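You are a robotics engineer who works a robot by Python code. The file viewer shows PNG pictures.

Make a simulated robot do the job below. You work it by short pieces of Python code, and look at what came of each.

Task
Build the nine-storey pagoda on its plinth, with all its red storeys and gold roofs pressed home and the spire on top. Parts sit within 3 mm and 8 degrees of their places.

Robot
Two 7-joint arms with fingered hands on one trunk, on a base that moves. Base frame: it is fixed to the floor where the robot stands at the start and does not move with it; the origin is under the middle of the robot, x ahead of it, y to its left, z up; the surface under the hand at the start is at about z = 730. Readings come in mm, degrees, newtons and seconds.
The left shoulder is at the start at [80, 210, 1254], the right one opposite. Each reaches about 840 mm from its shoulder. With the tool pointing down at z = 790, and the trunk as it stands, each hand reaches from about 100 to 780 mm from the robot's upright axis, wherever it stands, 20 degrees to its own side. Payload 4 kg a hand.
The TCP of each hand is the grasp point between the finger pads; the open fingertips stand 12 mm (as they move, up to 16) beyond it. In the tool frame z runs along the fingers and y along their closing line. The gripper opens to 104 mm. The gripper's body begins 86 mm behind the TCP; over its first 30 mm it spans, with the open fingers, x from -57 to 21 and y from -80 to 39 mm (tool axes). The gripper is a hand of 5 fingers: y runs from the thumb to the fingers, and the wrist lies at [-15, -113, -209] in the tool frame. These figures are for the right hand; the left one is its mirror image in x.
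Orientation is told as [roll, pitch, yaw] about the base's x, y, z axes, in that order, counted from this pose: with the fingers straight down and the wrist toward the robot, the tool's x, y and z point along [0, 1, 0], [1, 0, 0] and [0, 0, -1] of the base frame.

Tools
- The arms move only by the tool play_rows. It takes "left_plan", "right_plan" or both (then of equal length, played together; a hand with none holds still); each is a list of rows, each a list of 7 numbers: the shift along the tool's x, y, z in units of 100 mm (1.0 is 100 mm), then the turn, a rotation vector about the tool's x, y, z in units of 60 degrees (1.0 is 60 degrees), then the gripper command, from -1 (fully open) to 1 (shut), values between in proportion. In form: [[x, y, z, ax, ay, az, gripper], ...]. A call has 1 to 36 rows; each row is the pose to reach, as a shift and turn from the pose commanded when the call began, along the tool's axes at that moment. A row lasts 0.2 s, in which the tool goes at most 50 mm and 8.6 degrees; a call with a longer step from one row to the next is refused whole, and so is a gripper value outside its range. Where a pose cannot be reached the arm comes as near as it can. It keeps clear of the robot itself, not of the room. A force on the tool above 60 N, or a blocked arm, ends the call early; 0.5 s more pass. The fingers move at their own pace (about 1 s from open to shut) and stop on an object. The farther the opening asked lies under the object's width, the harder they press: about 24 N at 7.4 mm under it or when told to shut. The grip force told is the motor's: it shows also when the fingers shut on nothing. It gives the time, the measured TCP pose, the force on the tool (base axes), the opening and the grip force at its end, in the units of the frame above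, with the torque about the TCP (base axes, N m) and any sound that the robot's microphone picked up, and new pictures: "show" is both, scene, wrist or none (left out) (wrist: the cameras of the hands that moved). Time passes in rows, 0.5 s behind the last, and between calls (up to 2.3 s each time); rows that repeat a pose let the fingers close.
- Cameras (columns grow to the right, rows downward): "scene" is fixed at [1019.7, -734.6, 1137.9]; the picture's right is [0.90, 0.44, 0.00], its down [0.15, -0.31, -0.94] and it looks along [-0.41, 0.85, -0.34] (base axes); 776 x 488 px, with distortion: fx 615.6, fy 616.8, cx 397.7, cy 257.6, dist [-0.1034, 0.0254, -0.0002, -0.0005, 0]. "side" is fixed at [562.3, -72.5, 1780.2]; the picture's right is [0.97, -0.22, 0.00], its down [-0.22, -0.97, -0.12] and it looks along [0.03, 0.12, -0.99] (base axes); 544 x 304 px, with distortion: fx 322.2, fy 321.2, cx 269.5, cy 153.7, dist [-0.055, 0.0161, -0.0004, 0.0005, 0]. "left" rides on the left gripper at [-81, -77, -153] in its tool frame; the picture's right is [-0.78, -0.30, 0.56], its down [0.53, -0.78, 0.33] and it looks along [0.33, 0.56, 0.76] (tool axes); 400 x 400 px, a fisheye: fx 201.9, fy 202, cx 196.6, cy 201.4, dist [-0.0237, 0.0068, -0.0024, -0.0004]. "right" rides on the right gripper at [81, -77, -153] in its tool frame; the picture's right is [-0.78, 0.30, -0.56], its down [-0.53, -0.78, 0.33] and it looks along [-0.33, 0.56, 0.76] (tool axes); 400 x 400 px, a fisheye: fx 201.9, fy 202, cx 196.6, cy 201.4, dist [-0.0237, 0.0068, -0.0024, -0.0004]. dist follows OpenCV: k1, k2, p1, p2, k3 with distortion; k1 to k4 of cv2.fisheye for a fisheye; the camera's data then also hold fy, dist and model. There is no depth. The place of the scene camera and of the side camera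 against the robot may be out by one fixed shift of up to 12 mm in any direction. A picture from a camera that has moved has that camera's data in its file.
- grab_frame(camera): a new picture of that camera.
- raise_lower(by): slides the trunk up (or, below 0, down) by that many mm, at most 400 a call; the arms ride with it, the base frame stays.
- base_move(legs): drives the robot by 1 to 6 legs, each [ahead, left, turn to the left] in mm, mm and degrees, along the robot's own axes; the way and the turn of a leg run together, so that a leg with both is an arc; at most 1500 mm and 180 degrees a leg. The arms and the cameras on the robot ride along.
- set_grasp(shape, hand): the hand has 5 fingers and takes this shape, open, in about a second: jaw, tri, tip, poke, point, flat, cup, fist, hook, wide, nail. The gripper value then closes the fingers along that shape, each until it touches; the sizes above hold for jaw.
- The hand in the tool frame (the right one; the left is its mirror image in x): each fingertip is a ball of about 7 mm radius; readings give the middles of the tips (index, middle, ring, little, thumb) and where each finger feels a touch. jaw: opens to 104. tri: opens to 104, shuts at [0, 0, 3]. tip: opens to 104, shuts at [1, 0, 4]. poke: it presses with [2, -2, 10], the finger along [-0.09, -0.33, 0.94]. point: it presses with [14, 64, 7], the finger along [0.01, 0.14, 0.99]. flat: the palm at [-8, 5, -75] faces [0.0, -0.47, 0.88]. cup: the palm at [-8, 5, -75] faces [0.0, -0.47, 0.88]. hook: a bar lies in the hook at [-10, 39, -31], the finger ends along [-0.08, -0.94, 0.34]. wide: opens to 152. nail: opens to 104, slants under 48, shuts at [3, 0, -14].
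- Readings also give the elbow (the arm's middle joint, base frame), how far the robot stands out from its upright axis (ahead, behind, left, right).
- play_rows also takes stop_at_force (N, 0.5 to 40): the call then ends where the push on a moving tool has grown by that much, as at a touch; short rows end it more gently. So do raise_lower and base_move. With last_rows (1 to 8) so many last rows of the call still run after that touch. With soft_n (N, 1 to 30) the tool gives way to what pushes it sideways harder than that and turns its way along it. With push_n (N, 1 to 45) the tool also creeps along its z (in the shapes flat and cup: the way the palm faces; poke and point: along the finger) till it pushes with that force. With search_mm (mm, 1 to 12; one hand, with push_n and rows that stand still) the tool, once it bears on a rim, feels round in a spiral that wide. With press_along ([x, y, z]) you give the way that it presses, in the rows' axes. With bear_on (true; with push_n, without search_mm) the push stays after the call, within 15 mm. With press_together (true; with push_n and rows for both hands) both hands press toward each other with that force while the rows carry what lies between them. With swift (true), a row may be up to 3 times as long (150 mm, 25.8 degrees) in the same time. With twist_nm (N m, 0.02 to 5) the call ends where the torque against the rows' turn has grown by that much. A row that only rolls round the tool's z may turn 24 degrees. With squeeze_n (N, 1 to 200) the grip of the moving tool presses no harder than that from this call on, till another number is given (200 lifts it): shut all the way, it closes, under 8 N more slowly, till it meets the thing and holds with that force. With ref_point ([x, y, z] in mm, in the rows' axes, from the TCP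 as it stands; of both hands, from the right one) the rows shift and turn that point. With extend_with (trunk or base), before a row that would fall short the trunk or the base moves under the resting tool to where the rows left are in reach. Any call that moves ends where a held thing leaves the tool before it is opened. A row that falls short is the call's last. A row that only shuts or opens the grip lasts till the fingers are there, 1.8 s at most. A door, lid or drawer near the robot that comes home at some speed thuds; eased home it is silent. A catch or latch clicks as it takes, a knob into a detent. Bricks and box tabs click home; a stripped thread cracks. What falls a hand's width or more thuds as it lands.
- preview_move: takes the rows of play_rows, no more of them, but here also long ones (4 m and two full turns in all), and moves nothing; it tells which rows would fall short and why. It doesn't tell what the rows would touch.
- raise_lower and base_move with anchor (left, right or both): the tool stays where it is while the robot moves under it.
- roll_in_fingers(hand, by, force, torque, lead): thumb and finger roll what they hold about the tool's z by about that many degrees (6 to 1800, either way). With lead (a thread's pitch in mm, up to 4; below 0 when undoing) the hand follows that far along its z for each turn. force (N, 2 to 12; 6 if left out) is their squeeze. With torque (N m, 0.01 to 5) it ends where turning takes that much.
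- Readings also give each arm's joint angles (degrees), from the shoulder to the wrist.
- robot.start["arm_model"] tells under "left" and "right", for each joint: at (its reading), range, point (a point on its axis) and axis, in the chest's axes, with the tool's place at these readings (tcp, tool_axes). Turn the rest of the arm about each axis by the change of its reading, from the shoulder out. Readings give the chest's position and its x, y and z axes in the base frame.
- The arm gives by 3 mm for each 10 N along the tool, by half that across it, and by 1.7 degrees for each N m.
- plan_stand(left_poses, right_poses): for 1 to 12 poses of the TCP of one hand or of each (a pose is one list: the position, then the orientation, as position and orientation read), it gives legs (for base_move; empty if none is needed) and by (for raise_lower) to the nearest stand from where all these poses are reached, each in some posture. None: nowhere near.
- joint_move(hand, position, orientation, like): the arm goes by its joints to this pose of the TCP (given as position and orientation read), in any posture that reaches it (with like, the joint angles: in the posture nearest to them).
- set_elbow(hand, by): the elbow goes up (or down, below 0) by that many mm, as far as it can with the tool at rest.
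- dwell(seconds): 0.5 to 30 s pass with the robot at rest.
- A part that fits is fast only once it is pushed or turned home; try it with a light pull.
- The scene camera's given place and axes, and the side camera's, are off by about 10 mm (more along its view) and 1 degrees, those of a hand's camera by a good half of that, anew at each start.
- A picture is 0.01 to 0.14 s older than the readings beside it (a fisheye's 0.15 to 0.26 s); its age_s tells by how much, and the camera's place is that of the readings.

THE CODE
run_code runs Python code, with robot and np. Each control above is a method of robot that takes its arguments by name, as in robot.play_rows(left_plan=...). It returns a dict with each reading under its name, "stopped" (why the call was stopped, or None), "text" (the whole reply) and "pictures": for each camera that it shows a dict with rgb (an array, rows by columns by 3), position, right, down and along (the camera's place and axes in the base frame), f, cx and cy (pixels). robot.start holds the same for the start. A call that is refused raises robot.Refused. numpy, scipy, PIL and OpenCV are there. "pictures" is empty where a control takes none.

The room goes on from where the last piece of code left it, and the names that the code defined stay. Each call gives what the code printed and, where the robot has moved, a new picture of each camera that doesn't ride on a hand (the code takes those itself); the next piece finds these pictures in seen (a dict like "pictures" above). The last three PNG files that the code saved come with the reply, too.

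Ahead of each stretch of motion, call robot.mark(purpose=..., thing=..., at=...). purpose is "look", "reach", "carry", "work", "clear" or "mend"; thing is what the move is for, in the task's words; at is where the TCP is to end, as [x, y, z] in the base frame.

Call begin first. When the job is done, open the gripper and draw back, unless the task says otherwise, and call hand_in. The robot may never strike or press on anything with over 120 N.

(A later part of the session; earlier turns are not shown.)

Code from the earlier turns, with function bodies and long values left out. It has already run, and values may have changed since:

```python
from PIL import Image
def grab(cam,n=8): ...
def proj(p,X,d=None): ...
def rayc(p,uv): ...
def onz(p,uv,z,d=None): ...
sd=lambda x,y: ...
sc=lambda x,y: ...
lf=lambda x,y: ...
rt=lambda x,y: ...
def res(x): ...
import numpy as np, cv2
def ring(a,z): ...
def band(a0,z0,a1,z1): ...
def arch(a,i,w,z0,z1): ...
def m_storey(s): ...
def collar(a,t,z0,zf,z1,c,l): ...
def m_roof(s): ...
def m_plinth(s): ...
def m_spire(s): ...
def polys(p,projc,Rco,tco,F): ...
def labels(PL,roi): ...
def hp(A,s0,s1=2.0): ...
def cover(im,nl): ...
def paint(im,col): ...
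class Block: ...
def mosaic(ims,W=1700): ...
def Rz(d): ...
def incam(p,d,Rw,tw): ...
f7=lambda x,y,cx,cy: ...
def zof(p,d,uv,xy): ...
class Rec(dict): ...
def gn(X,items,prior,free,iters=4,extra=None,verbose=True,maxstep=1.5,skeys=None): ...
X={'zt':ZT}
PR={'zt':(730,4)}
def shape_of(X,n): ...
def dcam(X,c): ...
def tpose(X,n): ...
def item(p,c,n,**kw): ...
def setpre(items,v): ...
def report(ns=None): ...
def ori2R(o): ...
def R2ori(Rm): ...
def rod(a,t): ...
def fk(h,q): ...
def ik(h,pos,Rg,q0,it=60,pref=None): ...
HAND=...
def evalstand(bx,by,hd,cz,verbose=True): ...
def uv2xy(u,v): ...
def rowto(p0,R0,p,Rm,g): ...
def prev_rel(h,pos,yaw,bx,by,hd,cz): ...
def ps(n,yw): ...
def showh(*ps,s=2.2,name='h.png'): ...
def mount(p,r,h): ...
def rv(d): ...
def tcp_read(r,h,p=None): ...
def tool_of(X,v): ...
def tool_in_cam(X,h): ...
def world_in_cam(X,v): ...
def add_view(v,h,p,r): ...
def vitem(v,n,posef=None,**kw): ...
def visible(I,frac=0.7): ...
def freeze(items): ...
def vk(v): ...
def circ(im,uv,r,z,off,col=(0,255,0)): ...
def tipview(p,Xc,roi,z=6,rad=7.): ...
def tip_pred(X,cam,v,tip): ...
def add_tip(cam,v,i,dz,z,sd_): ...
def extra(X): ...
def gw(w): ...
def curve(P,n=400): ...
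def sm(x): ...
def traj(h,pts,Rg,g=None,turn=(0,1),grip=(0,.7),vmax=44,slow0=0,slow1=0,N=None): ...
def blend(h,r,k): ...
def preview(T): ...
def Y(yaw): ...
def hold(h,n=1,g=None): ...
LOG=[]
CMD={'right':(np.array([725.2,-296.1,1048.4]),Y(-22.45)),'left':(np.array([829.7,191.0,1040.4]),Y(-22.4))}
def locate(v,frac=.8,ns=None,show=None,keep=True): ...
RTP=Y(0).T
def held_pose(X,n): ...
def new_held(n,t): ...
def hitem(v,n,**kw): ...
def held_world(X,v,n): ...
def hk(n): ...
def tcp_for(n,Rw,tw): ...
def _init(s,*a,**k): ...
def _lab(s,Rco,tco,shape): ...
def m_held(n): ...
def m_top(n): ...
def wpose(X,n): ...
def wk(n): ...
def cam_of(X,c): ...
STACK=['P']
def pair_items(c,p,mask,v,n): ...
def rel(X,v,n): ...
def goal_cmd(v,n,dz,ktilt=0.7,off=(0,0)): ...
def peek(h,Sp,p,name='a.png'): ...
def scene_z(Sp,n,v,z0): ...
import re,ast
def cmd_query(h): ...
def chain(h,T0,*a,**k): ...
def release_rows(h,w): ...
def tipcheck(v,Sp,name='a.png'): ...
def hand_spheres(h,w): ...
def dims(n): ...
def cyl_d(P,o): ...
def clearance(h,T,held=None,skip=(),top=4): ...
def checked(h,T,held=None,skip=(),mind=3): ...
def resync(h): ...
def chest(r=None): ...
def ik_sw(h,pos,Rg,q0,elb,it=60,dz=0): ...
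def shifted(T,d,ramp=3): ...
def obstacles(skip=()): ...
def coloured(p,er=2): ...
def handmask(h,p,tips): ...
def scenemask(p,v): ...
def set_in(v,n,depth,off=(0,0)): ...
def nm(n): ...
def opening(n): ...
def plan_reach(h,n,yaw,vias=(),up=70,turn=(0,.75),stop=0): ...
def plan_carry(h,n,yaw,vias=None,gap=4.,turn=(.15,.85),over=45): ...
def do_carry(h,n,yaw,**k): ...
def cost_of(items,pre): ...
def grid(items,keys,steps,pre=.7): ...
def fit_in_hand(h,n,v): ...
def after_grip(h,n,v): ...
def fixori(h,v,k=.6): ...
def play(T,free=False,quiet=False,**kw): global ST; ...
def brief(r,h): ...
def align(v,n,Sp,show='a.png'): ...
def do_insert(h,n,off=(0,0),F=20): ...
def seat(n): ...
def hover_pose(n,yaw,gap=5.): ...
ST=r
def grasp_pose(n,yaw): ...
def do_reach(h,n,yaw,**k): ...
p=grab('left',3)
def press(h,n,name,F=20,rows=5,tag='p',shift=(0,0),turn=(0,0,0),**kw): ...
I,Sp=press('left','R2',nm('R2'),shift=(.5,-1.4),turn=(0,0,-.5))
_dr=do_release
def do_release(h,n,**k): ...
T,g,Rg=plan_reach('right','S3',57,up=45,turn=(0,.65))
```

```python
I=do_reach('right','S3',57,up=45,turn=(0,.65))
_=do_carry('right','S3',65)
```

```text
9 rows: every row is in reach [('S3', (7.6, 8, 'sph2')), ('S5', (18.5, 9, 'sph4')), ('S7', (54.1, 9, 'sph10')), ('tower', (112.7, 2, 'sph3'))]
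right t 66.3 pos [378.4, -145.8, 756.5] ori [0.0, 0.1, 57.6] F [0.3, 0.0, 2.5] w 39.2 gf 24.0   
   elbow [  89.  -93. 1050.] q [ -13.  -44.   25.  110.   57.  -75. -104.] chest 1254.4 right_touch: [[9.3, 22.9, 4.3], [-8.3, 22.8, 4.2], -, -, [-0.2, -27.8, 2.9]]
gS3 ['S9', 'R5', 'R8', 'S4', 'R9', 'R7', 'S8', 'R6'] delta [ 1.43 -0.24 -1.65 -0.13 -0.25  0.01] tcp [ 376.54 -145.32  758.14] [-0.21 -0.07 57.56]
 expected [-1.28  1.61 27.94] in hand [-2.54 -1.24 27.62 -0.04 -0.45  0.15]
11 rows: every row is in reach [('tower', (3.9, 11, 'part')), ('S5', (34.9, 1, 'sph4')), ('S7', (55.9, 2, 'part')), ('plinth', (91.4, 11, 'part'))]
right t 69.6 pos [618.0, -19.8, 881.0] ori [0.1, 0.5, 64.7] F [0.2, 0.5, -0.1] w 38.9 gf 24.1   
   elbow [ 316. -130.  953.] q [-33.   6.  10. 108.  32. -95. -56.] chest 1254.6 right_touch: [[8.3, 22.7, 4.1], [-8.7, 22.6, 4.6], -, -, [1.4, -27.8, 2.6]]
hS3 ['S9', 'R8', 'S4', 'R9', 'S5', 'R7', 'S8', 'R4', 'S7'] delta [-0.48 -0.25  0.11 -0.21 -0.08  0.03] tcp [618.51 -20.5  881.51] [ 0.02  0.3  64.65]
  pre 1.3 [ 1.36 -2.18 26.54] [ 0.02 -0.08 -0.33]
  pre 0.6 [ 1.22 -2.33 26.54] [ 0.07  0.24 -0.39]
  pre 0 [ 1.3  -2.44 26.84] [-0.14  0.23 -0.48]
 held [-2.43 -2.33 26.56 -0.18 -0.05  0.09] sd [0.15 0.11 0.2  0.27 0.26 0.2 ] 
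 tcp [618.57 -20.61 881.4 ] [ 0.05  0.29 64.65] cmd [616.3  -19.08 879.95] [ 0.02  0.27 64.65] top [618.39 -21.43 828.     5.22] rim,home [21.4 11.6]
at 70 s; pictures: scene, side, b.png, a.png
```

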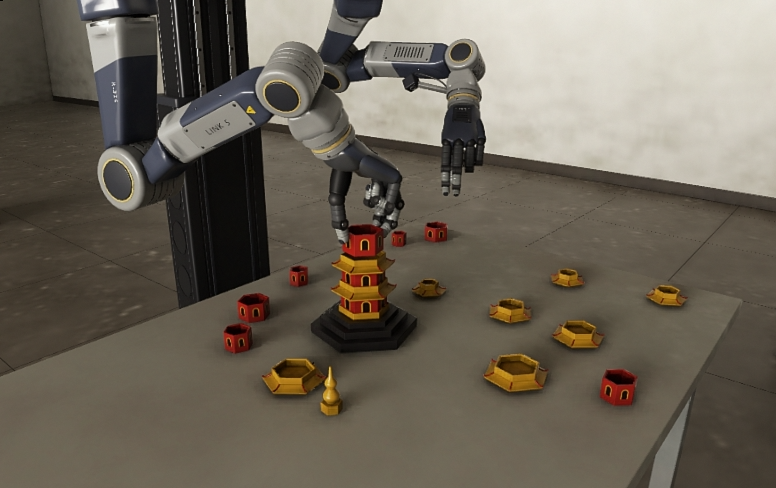

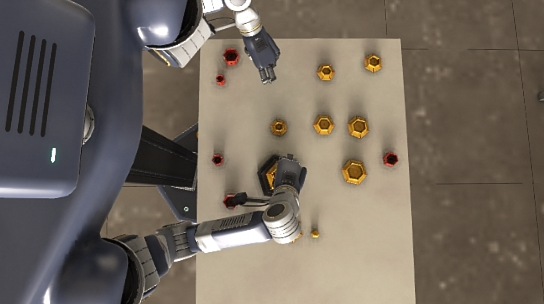

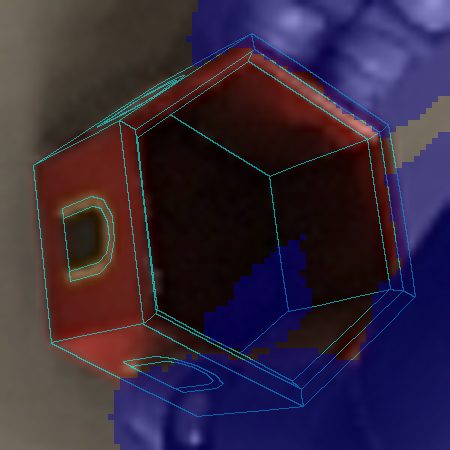

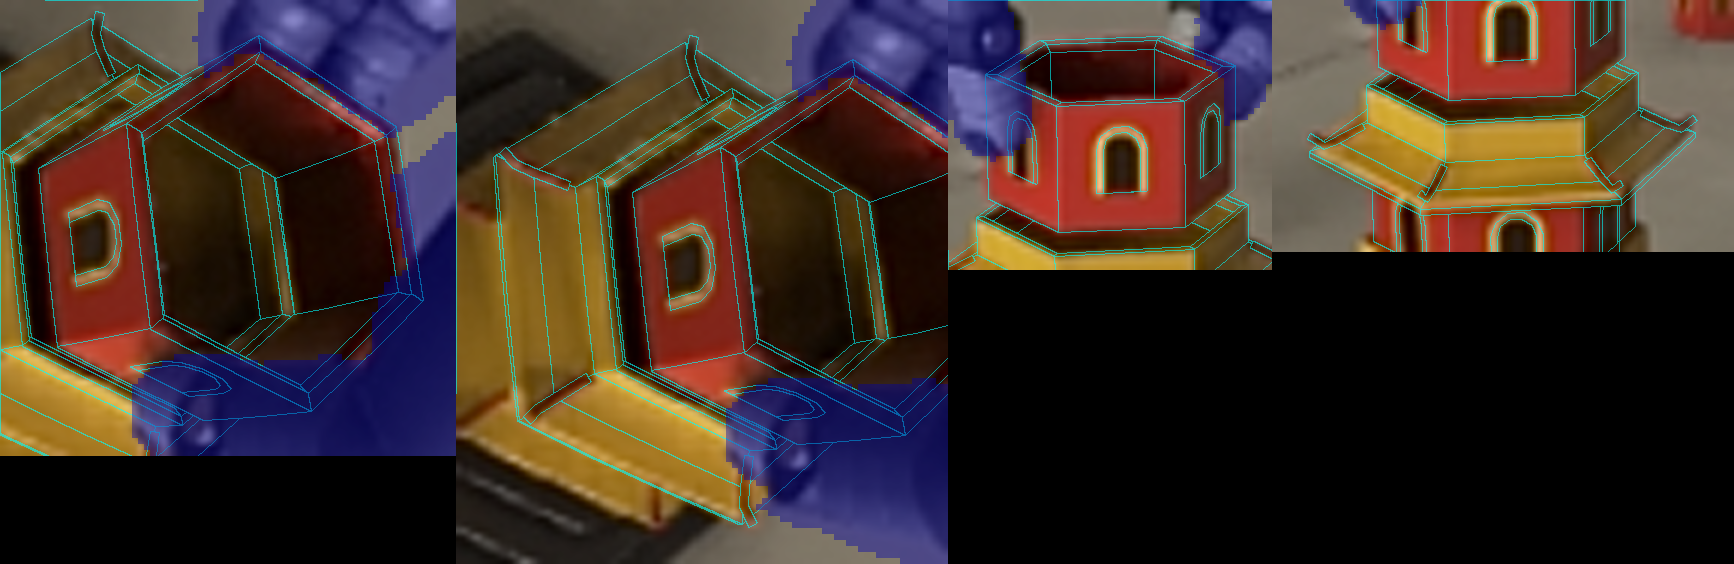

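```python
def do_insert(h,n,off=(0,0),F=20):
    v='h'+n;rim,home=seat(n);r=set_in(v,n,4.2 if n[0]!='R' else 3,off)
    Sp=grab('scene',3);add_view('s'+n,h,grab(h,2),r);b=wpose(X,STACK[-1])[1][2]
    I=scene_z(Sp,n,'s'+n,b+rim-(2.5 if n[0]!='R' else 1.5));Fw=np.array(r[h+'_wrist_force'])
    shift=0.25*Fw[:2]*(np.hypot(*Fw[:2])>1.5);turn=(0,0,0)
    if X[f'W{n}.z']-b>rim-1.2 and not r.get('heard'):
        for k in hk(n): PR[k]=(X[k],1.2 if k[-1] in'012' else 1.5)
        align('s'+n,n,Sp,show='c.png');d,e=rel(X,'s'+n,n)
        if np.hypot(*d[:2])>2.5 or abs(e[2])>4: raise RuntimeError('far off on the rim')
        shift=-.9*d[:2]+.5*shift;turn=(0,0,-.8*e[2])
    print('  shift',shift,turn)
    I,Sp=press(h,n,nm(n),F=F,shift=shift,turn=turn);Image.fromarray(I['b'].show()).save('b.png')
    snaps=[q.get('heard') for q in LOG[-2:]];print('  heard',snaps,'height over home %.2f'%(X[f'W{n}.z']-b-home))
    assert any(s_ and 'snap' in s_ for s_ in snaps) and X[f'W{n}.z']-b-home<1.2,'not home'
def touch_y(h):
    l=[l for l in ST['text'].split('\n') if l.startswith(h+'_touch')][0];q=re.findall(r'\[(-?[\d.]+), (-?[\d.]+), (-?[\d.]+)\]',l);q=np.array(q,float)
    return (q[q[:,1]>0,1].mean()+q[q[:,1]<0,1].mean())/2
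def hover_pose(n,yaw,gap=5.):
    Rq,tq=wpose(X,STACK[-1]);h=HAND[n];X[f'H{n}.1']=.4*X[f'H{n}.1']+.6*touch_y(h);PR[f'H{n}.1']=(X[f'H{n}.1'],1.5)
    Rp,tp=held_pose(X,n);d=[X[k] for k in hk(n)];Rt=Rz(yaw)@(RTP@rv([.5*d[3],.5*d[4],d[5]])).T
    return tq+[0,0,seat(n)[0]+gap]-Rt@tp,Rt
do_insert('right','S3',off=(.3,-.2))
```

```text
right t 70.9 pos [616.1, -17.3, 874.6] ori [0.0, 0.4, 65.2] F [0.5, -1.9, 4.8] w 39.0 gf 23.5   
   elbow [ 312. -133.  955.] q [-34.   5.  10. 107.  32. -93. -56.] chest 1254.6 right_touch: [[9.3, 23.2, 4.4], [-9.0, 21.5, 3.6], -, -, [1.2, -27.5, 3.1]]
  S3 sits at [617.93 -21.72 848.85   3.93] above the one below: 20.84
sS3 ['S9', 'R8', 'S4', 'R9', 'S5', 'S8', 'R4', 'S7'] delta [ 0.1  -0.18 -0.89 -0.23 -0.    0.02] tcp [615.97 -17.94 875.82] [-0.01  0.18 65.12]
  pre 1.3 [-1.35  0.69 20.39] [ 0.78  0.51 -0.99]
  pre 0.6 [-1.47  0.8  20.51] [ 1.11  0.08 -0.99]
  pre 0 [-1.51  0.9  20.8 ] [ 1.31 -0.11 -0.94]
 held [-1.72 -1.91 26.83  1.26 -0.45 -0.75] sd [0.17 0.12 0.22 0.29 0.28 0.22] 
 tcp [616.1  -17.87 875.75] [ 0.03  0.22 65.12] cmd [615.14 -17.15 870.13] [-0.04  0.15 65.13] top [618.31 -21.31 828.12   5.31] rim,home [21.4 11.6]
  shift [ 1.43 -1.05] (0, 0, np.float64(0.7548062746362348))
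right t 72.1 pos [617.7, -18.9, 864.4] ori [-0.3, 0.2, 65.8] F [-0.1, -0.2, 7.6] w 39.0 gf 24.0 | HEARD snap 
   elbow [ 309. -132.  954.] q [-33.   4.  10. 106.  32. -92. -58.] chest 1254.0 right_touch: [[8.6, 23.0, 3.4], [-8.3, 21.3, 3.6], -, -, [0.3, -27.8, 3.0]]
  S3 sits at [618.51 -21.34 839.87   5.85] above the one below: 11.75
  home would be 11.60
  heard [None, 'snap'] height over home 0.27
at 72 s; pictures: scene, side, c.png, a.png, b.png
```

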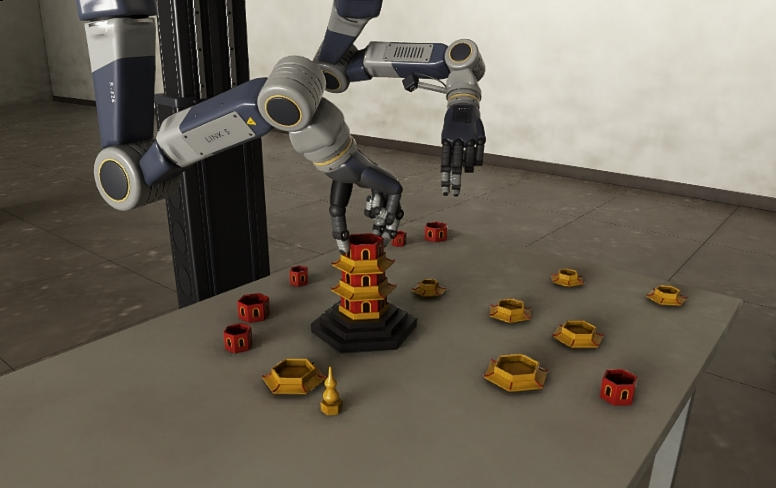

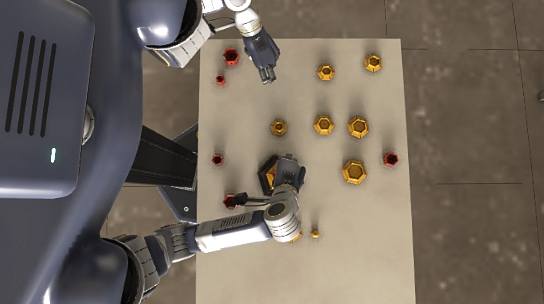

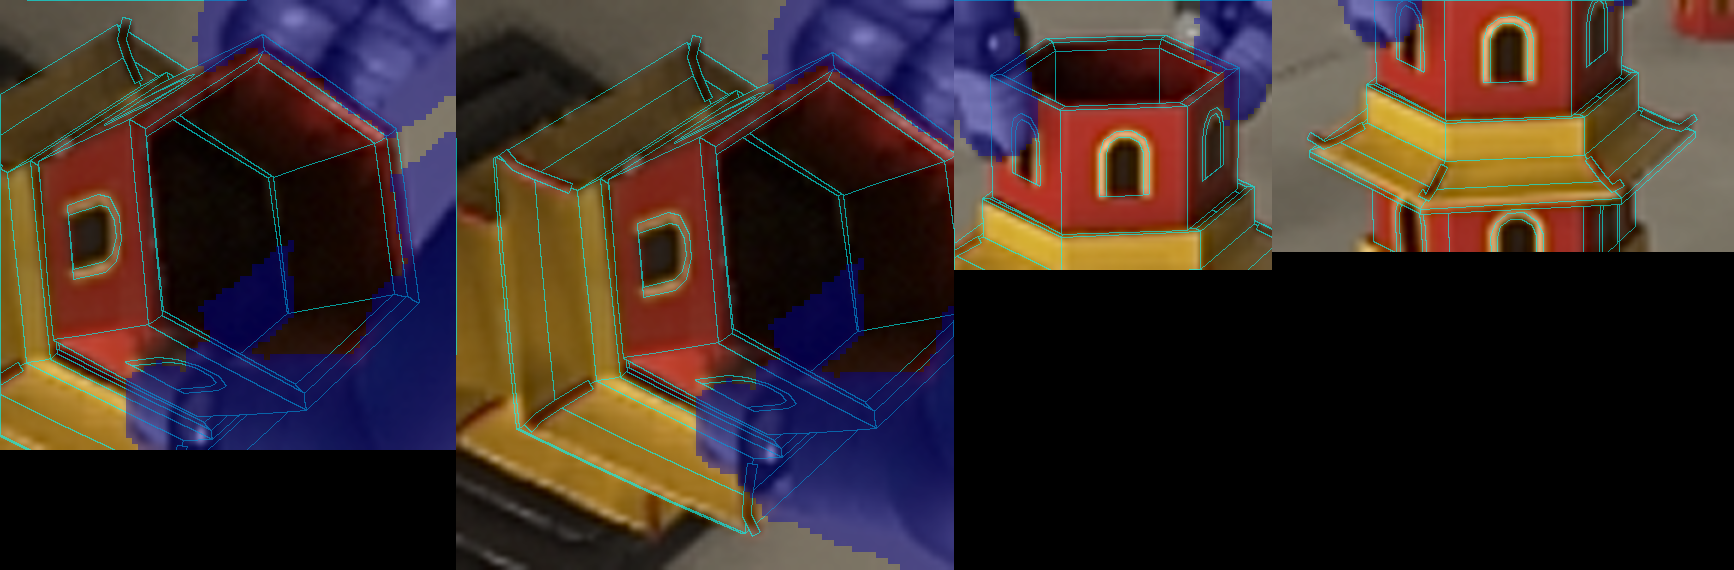

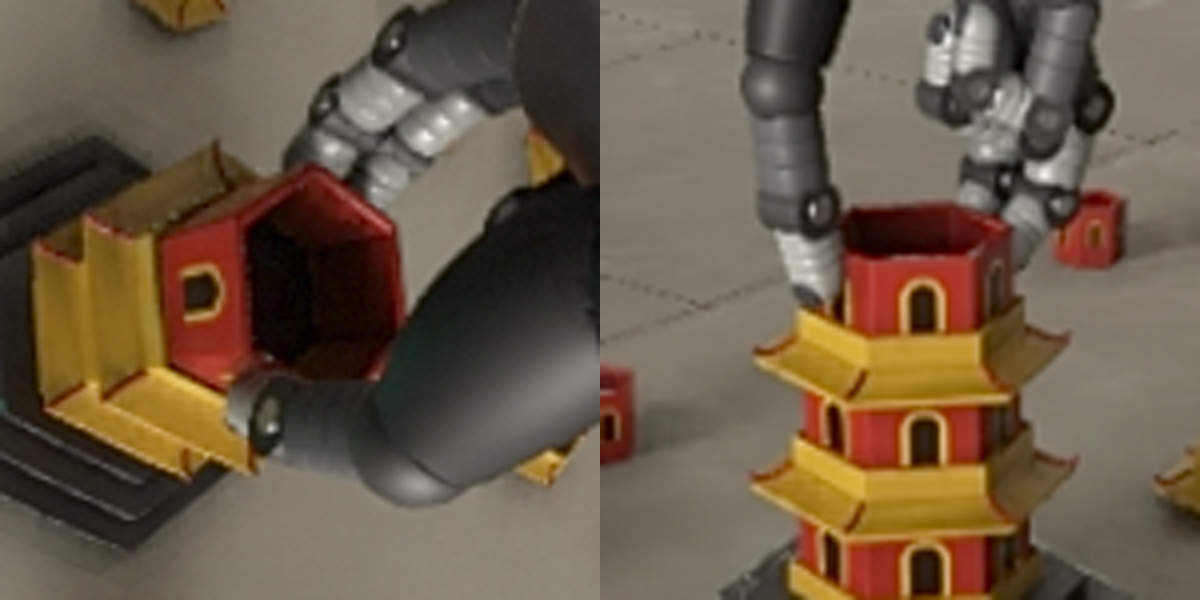

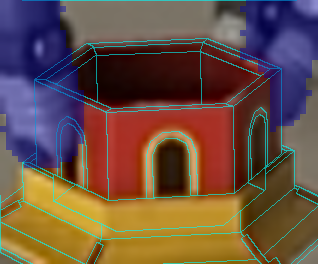

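```python
def do_carry(h,n,yaw,**k):
    T,tp_=plan_carry(h,n,yaw,**k);checked(h,T,held=n,mind=2.5);T+=T[-1:]
    robot.mark(purpose='carry',thing=nm(n),at=(tp_-[0,0,4+seat(n)[0]-seat(n)[1]]).round(1).tolist())
    r=play({h:T});p=grab(h,3);add_view('h'+n,h,p,r);Sp=grab('scene',3)
    return align('h'+n,n,Sp)
def drift(h,n,k=.4): return k*(tool_of(X,'h'+n)[0]-CMD[h][0])[:2]
def grasp_pose(n,yaw):
    k=round((yaw-X[n+'.yaw'])/60);Rg=Y(X[n+'.yaw']+60*k)
    z={'S':shape_of(X,n).get('h',0)-5.5,'R':20.8}[n[0]]
    return np.array([X[n+'.x'],X[n+'.y'],X['zt']+z])-Rg@[0,-1.3,0],Rg
I=do_release('right','S3')
I=do_reach('right','R3',5,vias=[[700,-45,915]])
_=do_carry('right','R3',5)
```

```text
unload by 2.0
5 every row is in reach 
 released; heard None None [616.9, -19.8, 892.7] elbow [322.0, -131.7, 951.6]
  S3 sits at [618.41 -21.44 839.95   5.53] above the one below: 11.82
12 rows: every row is in reach [('R3', (2.3, 12, 'sph0')), ('tower', (14.6, 1, 'sph2')), ('S6', (37.6, 12, 'sph5')), ('R5', (81.8, 12, 'sph0'))]
right t 78.3 pos [859.4, -54.2, 750.0] ori [-0.1, 0.0, 6.1] F [-0.1, 0.4, 2.9] w 52.5 gf 0.1   
   elbow [448. -99. 991.] q [-36.  33.  13.  48.  -5. -43.  -3.] chest 1254.0 right_touch: [[12.5, 28.5, 11.4], -, -, -, [-0.1, -31.6, 6.3]]
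gR3 ['R5', 'S6', 'R7'] delta [ 0.66 -0.12  0.76 -0.19  0.09  0.04] tcp [859.51 -53.8  749.93] [-0.03 -0.19  5.92]
 expected [-0.52 -1.57 19.71] in hand [-0.97 -3.64 19.76  0.24 -0.36  0.57]
Traceback (most recent call last):
  File "code53", line 13, in <module>
    I=do_reach('right','R3',5,vias=[[700,-45,915]])
  File "code45", line 11, in do_reach
    assert r[h+'_gripper_force']>18 and r[h+'_grip_width']>2*X[n+'.a']-14
           ^^^^^^^^^^^^^^^^^^^^^^^^^^^^^^^^^^^^^^^^^^^^^^^^^^^^^^^^^^^^^^
AssertionError
at 78 s; pictures: scene, side, b.png
```

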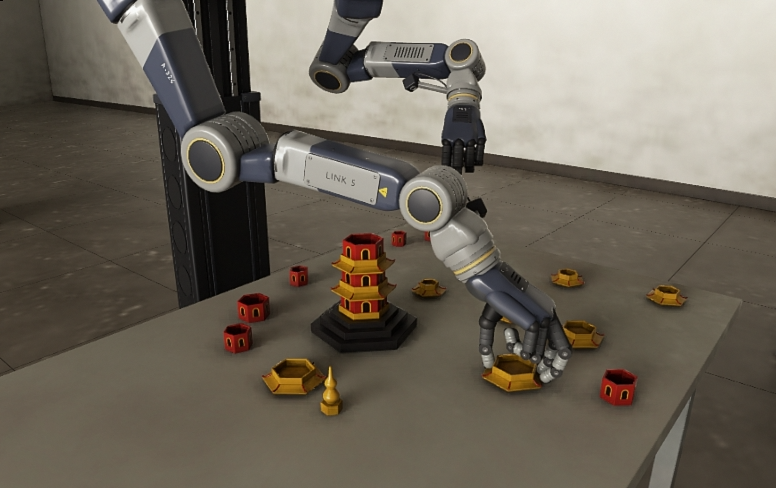

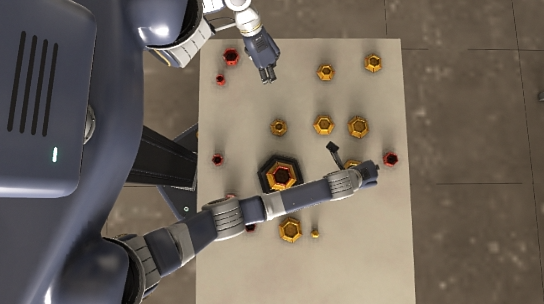

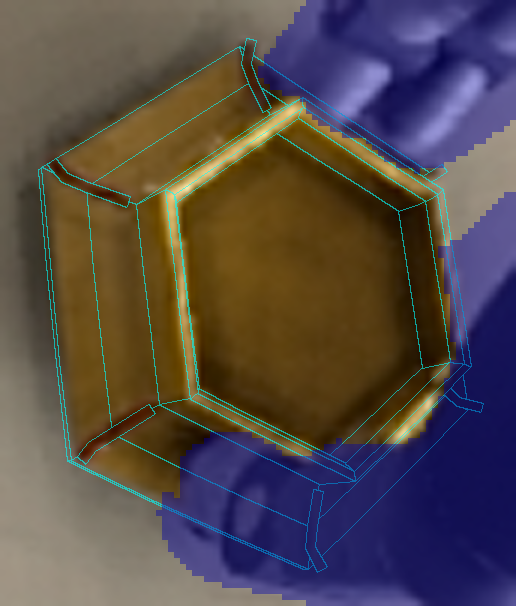

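```python
robot.mark(purpose='reach',thing=nm('R3'),at=[859,-54,752])
r=play({'right':[(CMD['right'][0]+[0,0,2.8],CMD['right'][1],1.)]*3});print(r['right_fingertips'])
I,p=after_grip('right','R3','gR3');Image.fromarray(I['b'].show()).save('b.png');peek('right',grab('scene',1),p)
```

```text
right t 79.4 pos [858.3, -54.9, 751.4] ori [-0.2, 0.2, 5.9] F [-0.1, 1.1, -0.1] w 40.7 gf 24.1   
   elbow [448. -99. 991.] q [-36.  33.  13.  48.  -5. -44.  -3.] chest 1254.0 right_touch: [[10.0, 22.5, 4.8], [-9.3, 24.0, 2.6], -, -, [-0.6, -29.1, 2.6]]
[[9.7, 25.4, 4.5], [-8.1, 28.3, 3.4], [-25.1, -6.7, -60.8], [-34.4, -8.4, -66.9], [-1.4, -33.0, 3.4]]
gR3 ['R5', 'S6', 'R7'] delta [ 0.64  1.38  0.67 -0.25  0.08 -0.07] tcp [859.49 -53.96 751.23] [-0.13 -0.07  5.97]
 expected [-0.33 -1.51 21.02] in hand [-1.59 -2.65 21.36  0.25  0.2   3.53]
at 79 s; pictures: scene, side, b.png, a.png
```

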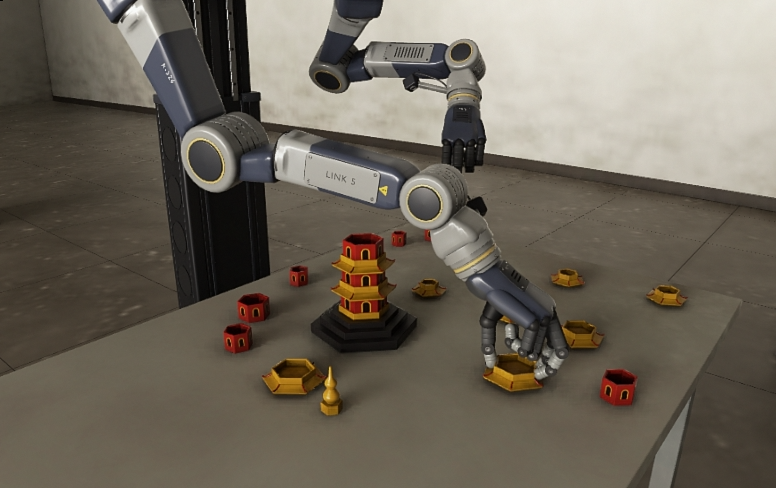

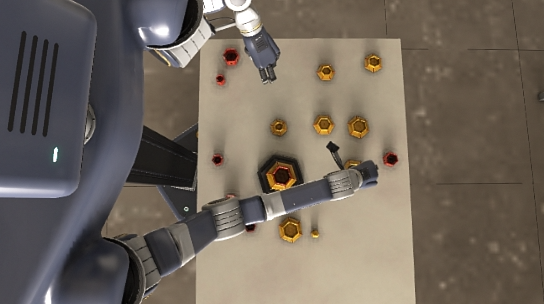

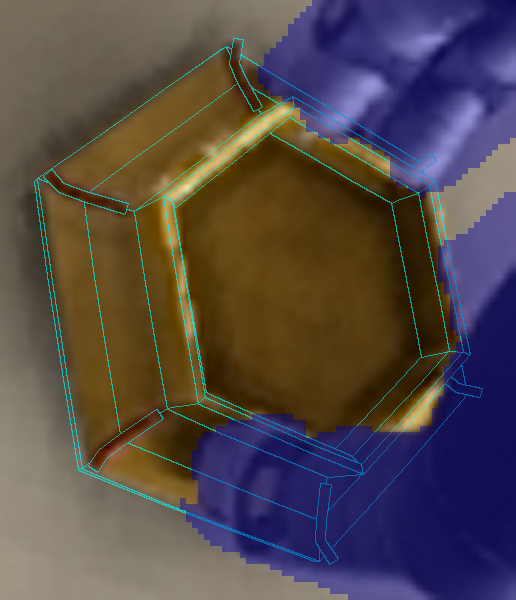

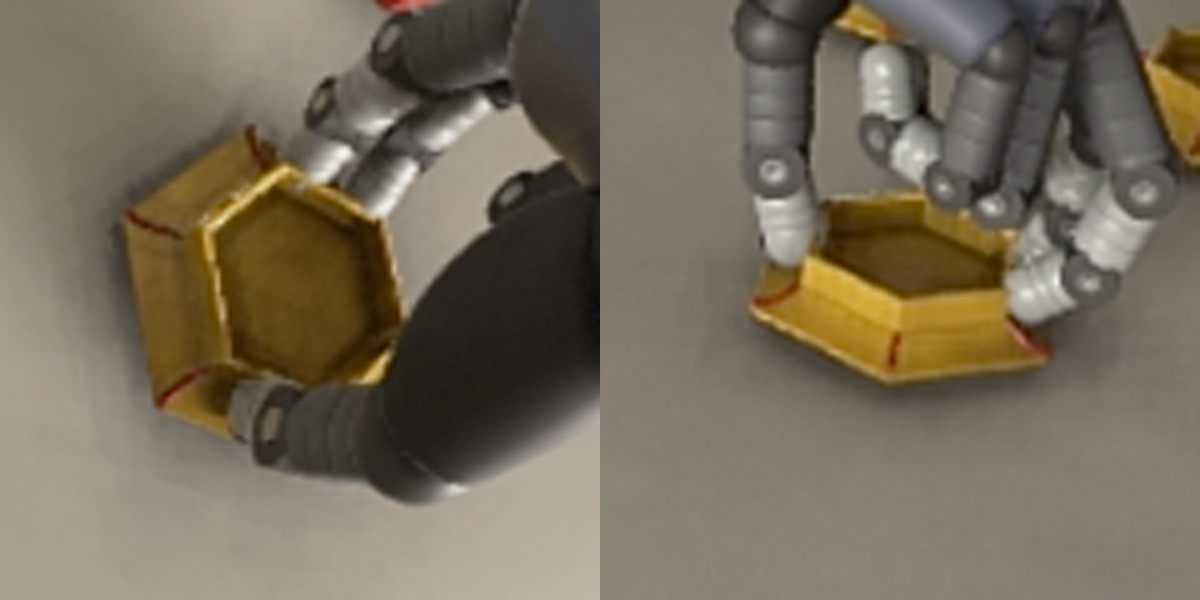

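```python
def grasp_pose(n,yaw):
    k=round((yaw-X[n+'.yaw'])/60);Rg=Y(X[n+'.yaw']+60*k)
    z={'S':shape_of(X,n).get('h',0)-5.5,'R':21.8}[n[0]]
    return np.array([X[n+'.x'],X[n+'.y'],X['zt']+z])-Rg@[0,-2,0],Rg
_=do_carry('right','R3',5)
```

```text
11 rows: every row is in reach [('tower', (4.0, 11, 'part')), ('S6', (53.7, 1, 'sph3')), ('R5', (67.8, 1, 'part')), ('R6', (102.5, 1, 'part'))]
right t 82.0 pos [622.4, -20.8, 898.4] ori [0.0, 0.5, 1.0] F [1.0, -0.3, -0.2] w 39.3 gf 23.8   
   elbow [ 280. -153.  955.] q [-52.  -2.   4. 119. -14. -83.  22.] chest 1252.8 right_touch: [[9.8, 23.0, 5.5], [-9.0, 22.7, 3.4], -, -, [0.3, -28.9, 3.8]]
hR3 ['R5', 'R8', 'R9', 'S6', 'S5', 'R7', 'S8', 'R6', 'S7'] delta [-0.56  1.04 -3.44 -0.28 -0.18  0.06] tcp [624.   -20.76 902.23] [-0.16  0.13  0.94]
  pre 1.3 [ 3.09 -0.64 39.68] [-0.26  1.28 -0.95]
  pre 0.6 [ 3.74 -0.86 39.37] [-1.03  1.5  -1.43]
  pre 0 [ 3.94 -0.97 39.16] [-1.24  1.47 -1.46]
 held [-1.41 -1.92 23.12 -1.04  1.34  2.88] sd [0.1  0.11 0.17 0.16 0.17 0.14] 
 tcp [624.33 -20.88 902.18] [-0.11  0.2   0.94] cmd [621.54 -19.27 897.15] [-0.15  0.04  1.07] top [618.42 -21.4  839.91   5.27] rim,home [30.03 26.93]
at 82 s; pictures: scene, side, a.png
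```

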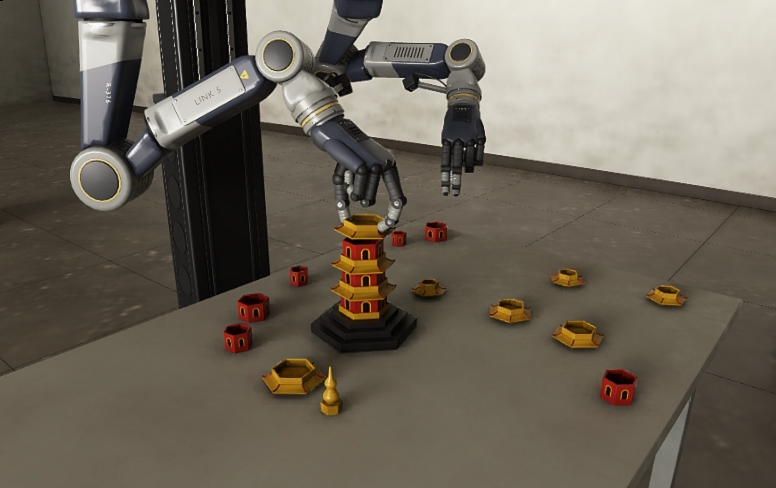

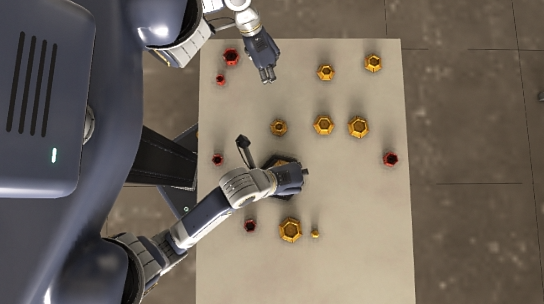

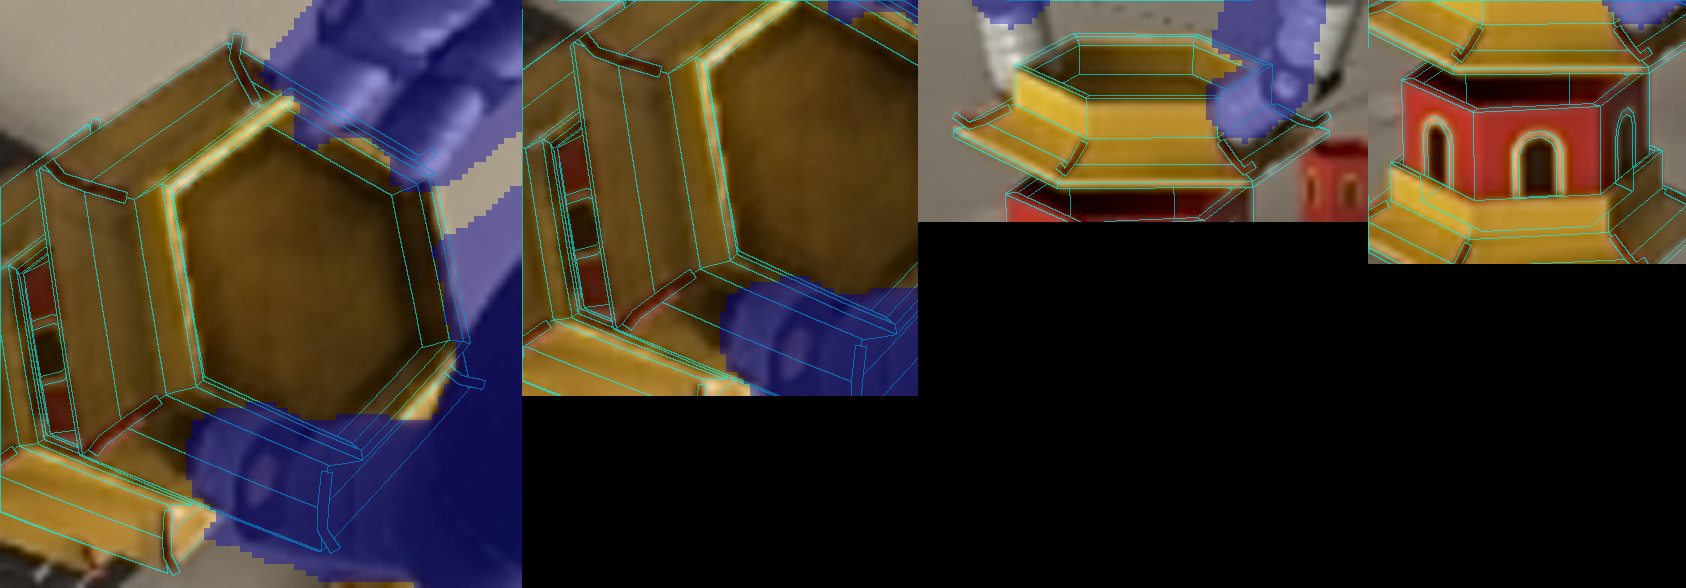

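```python
r=robot.dwell(seconds=.5);ST=r;brief(r,'right');resync('right')
p=grab('right',3);add_view('hR3','right',p,r);Sp=grab('scene',3);print(p['age_s'],Sp['age_s'])
for j,v_ in enumerate([-1.6,-2.8,21.5,0,0,3.2]): X[f'HR3.{j}']=v_;PR[f'HR3.{j}']=(v_,1.2 if j<3 else 1.5)
_=align('hR3','R3',Sp)
```

```text
right t 82.5 pos [622.3, -20.8, 898.6] ori [0.0, 0.5, 1.0] F [-0.8, -0.2, -0.7] w 39.3 gf 23.9   
   elbow [ 278. -149.  954.] q [-52.  -2.   4. 119. -14. -83.  22.] chest 1252.8 right_touch: [[10.6, 23.2, 5.0], [-8.7, 23.3, 3.1], -, -, [0.4, -28.7, 3.0]]
0.212 0.1
hR3 ['R5', 'R8', 'R9', 'S6', 'S5', 'R7', 'S8', 'R6', 'S7'] delta [-0.06  0.88 -0.83 -0.08  0.03  0.02] tcp [623.68 -20.29 899.82] [0.05 0.33 0.99]
  pre 1.3 [ 2.28  0.15 38.71] [-1.28  1.9  -0.96]
  pre 0.6 [ 2.67  0.14 38.66] [-1.55  1.82 -1.14]
  pre 0 [ 2.36  0.39 38.56] [-1.4   1.75 -1.34]
 held [-0.94 -2.72 21.48 -1.28  1.52  2.91] sd [0.1  0.11 0.15 0.18 0.17 0.15] 
 tcp [623.68 -20.04 899.99] [-0.01  0.32  0.99] cmd [621.52 -19.28 897.15] [-0.03  0.22  1.02] top [618.5  -21.43 839.96   5.22] rim,home [30.03 26.93]
at 82 s; pictures: scene, side, a.png
```

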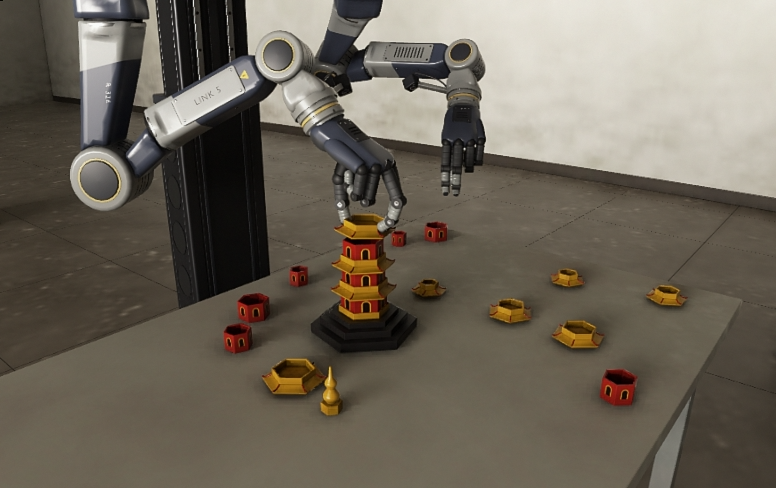

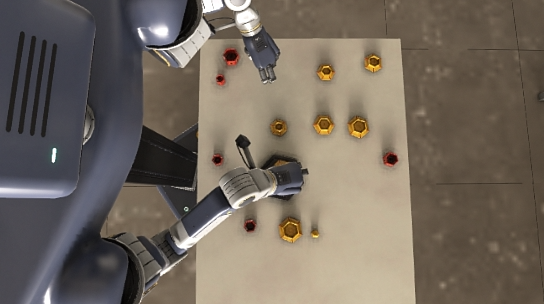

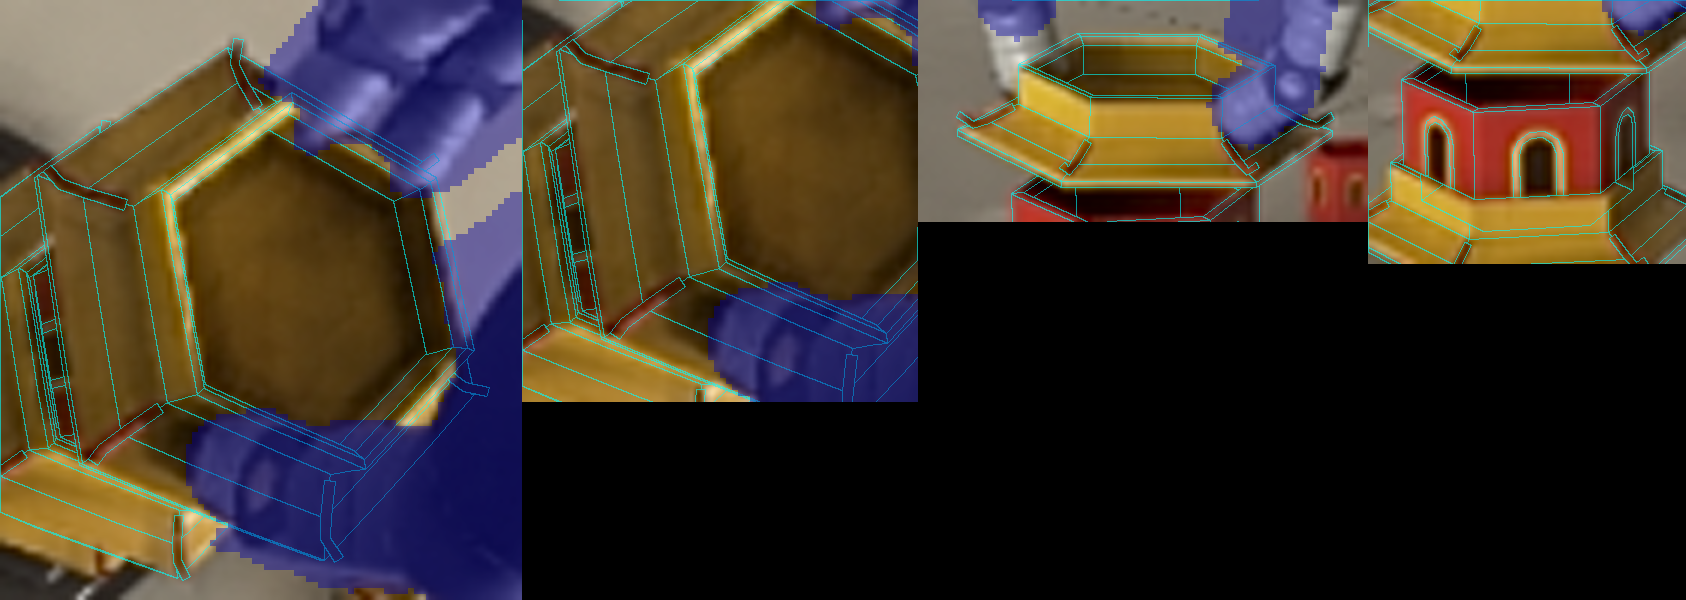

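```python
def do_carry(h,n,yaw,**k):
    T,tp_=plan_carry(h,n,yaw,**k);checked(h,T,held=n,mind=2.5);T+=T[-1:]*3
    robot.mark(purpose='carry',thing=nm(n),at=(tp_-[0,0,4+seat(n)[0]-seat(n)[1]]).round(1).tolist())
    r=play({h:T});p=grab(h,3);add_view('h'+n,h,p,r);Sp=grab('scene',3)
    return align('h'+n,n,Sp)
do_insert('right','R3',off=(.3,-.1))
```

```text
right t 83.4 pos [620.1, -21.0, 885.1] ori [0.7, -1.3, 2.3] F [2.3, -2.6, 1.0] w 39.3 gf 23.8 | HEARD snap 
   elbow [ 258. -161.  957.] q [-52.  -6.   4. 119. -14. -77.  22.] chest 1252.8 right_touch: [[10.0, 23.6, 5.0], [-10.1, 24.1, 5.1], -, -, [-0.1, -28.7, 2.9]]
  R3 sits at [618.53 -21.46 867.88   5.28] above the one below: 27.92
  shift [ 0.57 -0.65] (0, 0, 0)
right t 84.6 pos [620.5, -20.5, 884.6] ori [0.7, -2.0, 2.2] F [0.6, -1.2, 17.8] w 39.3 gf 23.5   
   elbow [ 259. -162.  960.] q [-52.  -6.   4. 119. -14. -76.  22.] chest 1253.4 right_touch: [[11.9, 23.4, 6.0], [-11.3, 22.7, 4.8], -, -, [-1.5, -30.8, 5.1]]
  R3 sits at [618.48 -21.34 866.65   5.38] above the one below: 26.69
  home would be 26.93
  heard ['snap', None] height over home -0.24
at 85 s; pictures: scene, side, a.png, b.png
```

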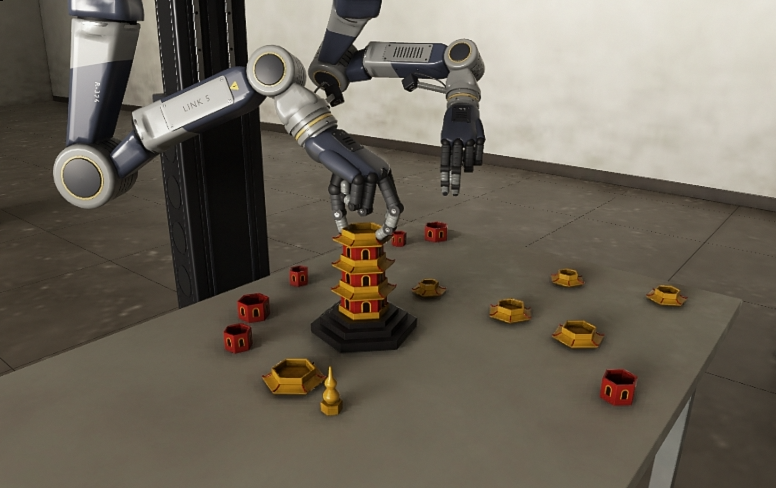

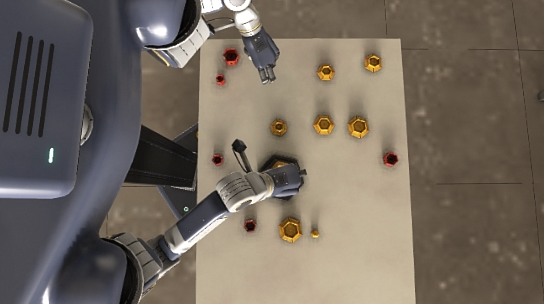

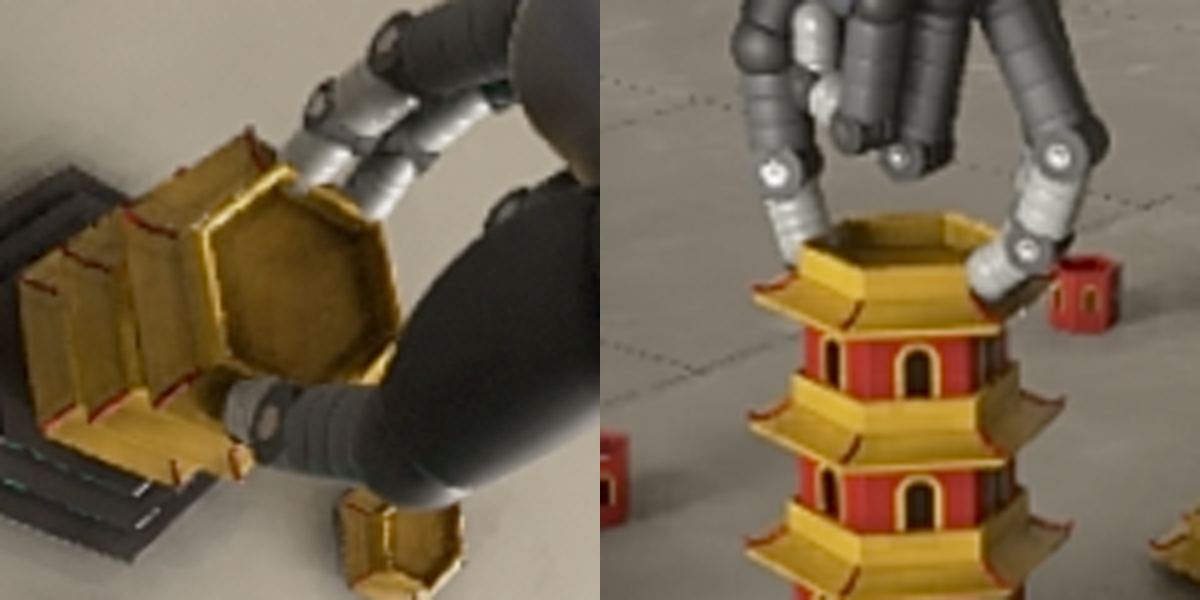

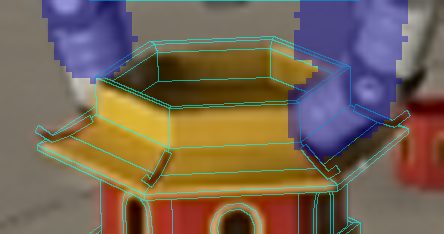

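```python
I=do_release('right','R3',then=[[610,-90,945],[595,-230,870]],yaw=50,w2=opening('R4'))
resync('left')
for yw in(-40,-100):
    T,g,Rg=plan_reach('left','S4',yw,up=45,turn=(0,.65))
    for d in([0,0,0],[-20,-10,0],[-20,0,20]): print(yw,preview({'left':shifted(T,d)})[:160])
    print(len(T),clearance('left',T))
```

```text
unload by 7.5
12 every row is in reach [('tower', (6.4, 1, 'sph0')), ('T', (83.1, 9, 'sph1')), ('R4', (106.8, 9, 'sph0')), ('plinth', (125.5, 1, 'sph2'))]
 released; heard None None [592.4, -229.0, 869.8] elbow [345.1, -126.9, 959.2]
  R3 sits at [618.72 -21.38 866.31   5.  ] above the one below: 26.35
-40 every row is in reach
-40 every row is in reach
-40 every row is in reach
8 [('S4', (5.8, 7, 'sph2')), ('S9', (65.8, 8, 'sph0')), ('R9', (155.9, 1, 'sph0')), ('R8', (216.9, 1, 'sph1'))]
-100 every row is in reach
-100 every row is in reach
-100 every row is in reach
8 [('S4', (5.8, 7, 'sph2')), ('S9', (16.7, 8, 'sph3')), ('R9', (156.0, 1, 'sph0')), ('tower', (217.3, 1, 'sph5'))]
at 88 s; pictures: scene, side
```

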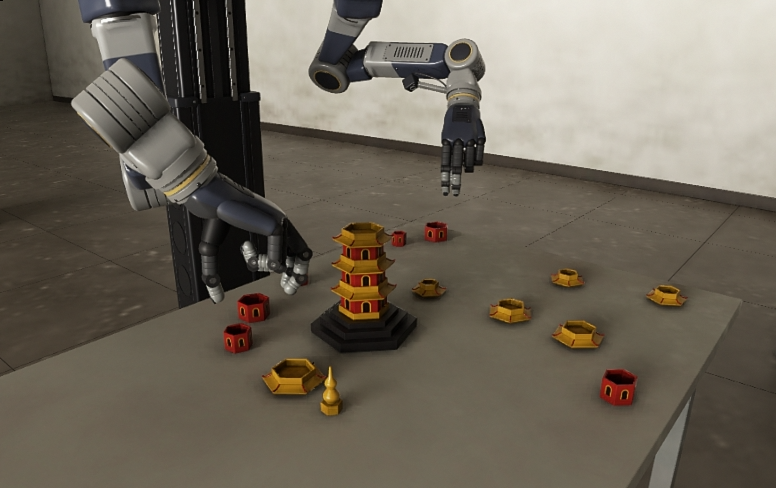

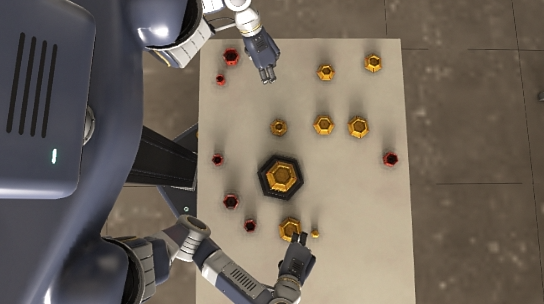

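```python
I=do_reach('left','S4',-100,up=45,turn=(0,.65))
_=do_carry('left','S4',-115)
```

```text
8 rows: every row is in reach [('S4', (5.8, 7, 'sph2')), ('S9', (16.7, 8, 'sph3')), ('R9', (156.0, 1, 'sph0')), ('tower', (217.3, 1, 'sph5'))]
left t 92.2 pos [546.3, 411.9, 751.9] ori [-0.3, 0.1, -99.6] F [-0.8, 0.2, -0.1] w 39.1 gf 24.1   
   elbow [ 313.  433. 1069.] q [ -32.  -50.   63.   86.   79.  -88. -128.] chest 1253.3 left_touch: [[-9.0, 21.5, 3.8], [8.7, 22.6, 2.7], -, -, [-0.2, -23.7, 3.4]]
gS4 ['S9', 'S5', 'S8', 'R4', 'S7'] delta [-0.46 -0.83 -2.38  0.1  -0.07  0.03] tcp [546.22 412.78 754.09] [ -0.38   0.18 -99.71]
 expected [-0.49 -3.43 23.89] in hand [-1.02 -0.37 23.8  -0.33  0.42 -0.27]
15 rows: left hand would fall short: row 12, 13, 14, 15 (row 12: joint 1 at its end (1 is at the shoulder); short by 37.0 mm and 1.0 degrees; another posture of the arm reaches the last pose; with extend_with the robot looks for a place from which the rows are in reach) [('tower', (3.9, 15, 'part')), ('S9', (28.8, 1, 'sph3')), ('other hand', (96.8, 15, '')), ('plinth', (129.5, 15, 'part'))]
Traceback (most recent call last):
  File "code59", line 3, in <module>
    _=do_carry('left','S4',-115)
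  File "code57", line 3, in do_carry
    T,tp_=plan_carry(h,n,yaw,**k);checked(h,T,held=n,mind=2.5);T+=T[-1:]*3
                                  ~~~~~~~^^^^^^^^^^^^^^^^^^^^^
AssertionError: not in reach
at 92 s; pictures: scene, side, b.png
```

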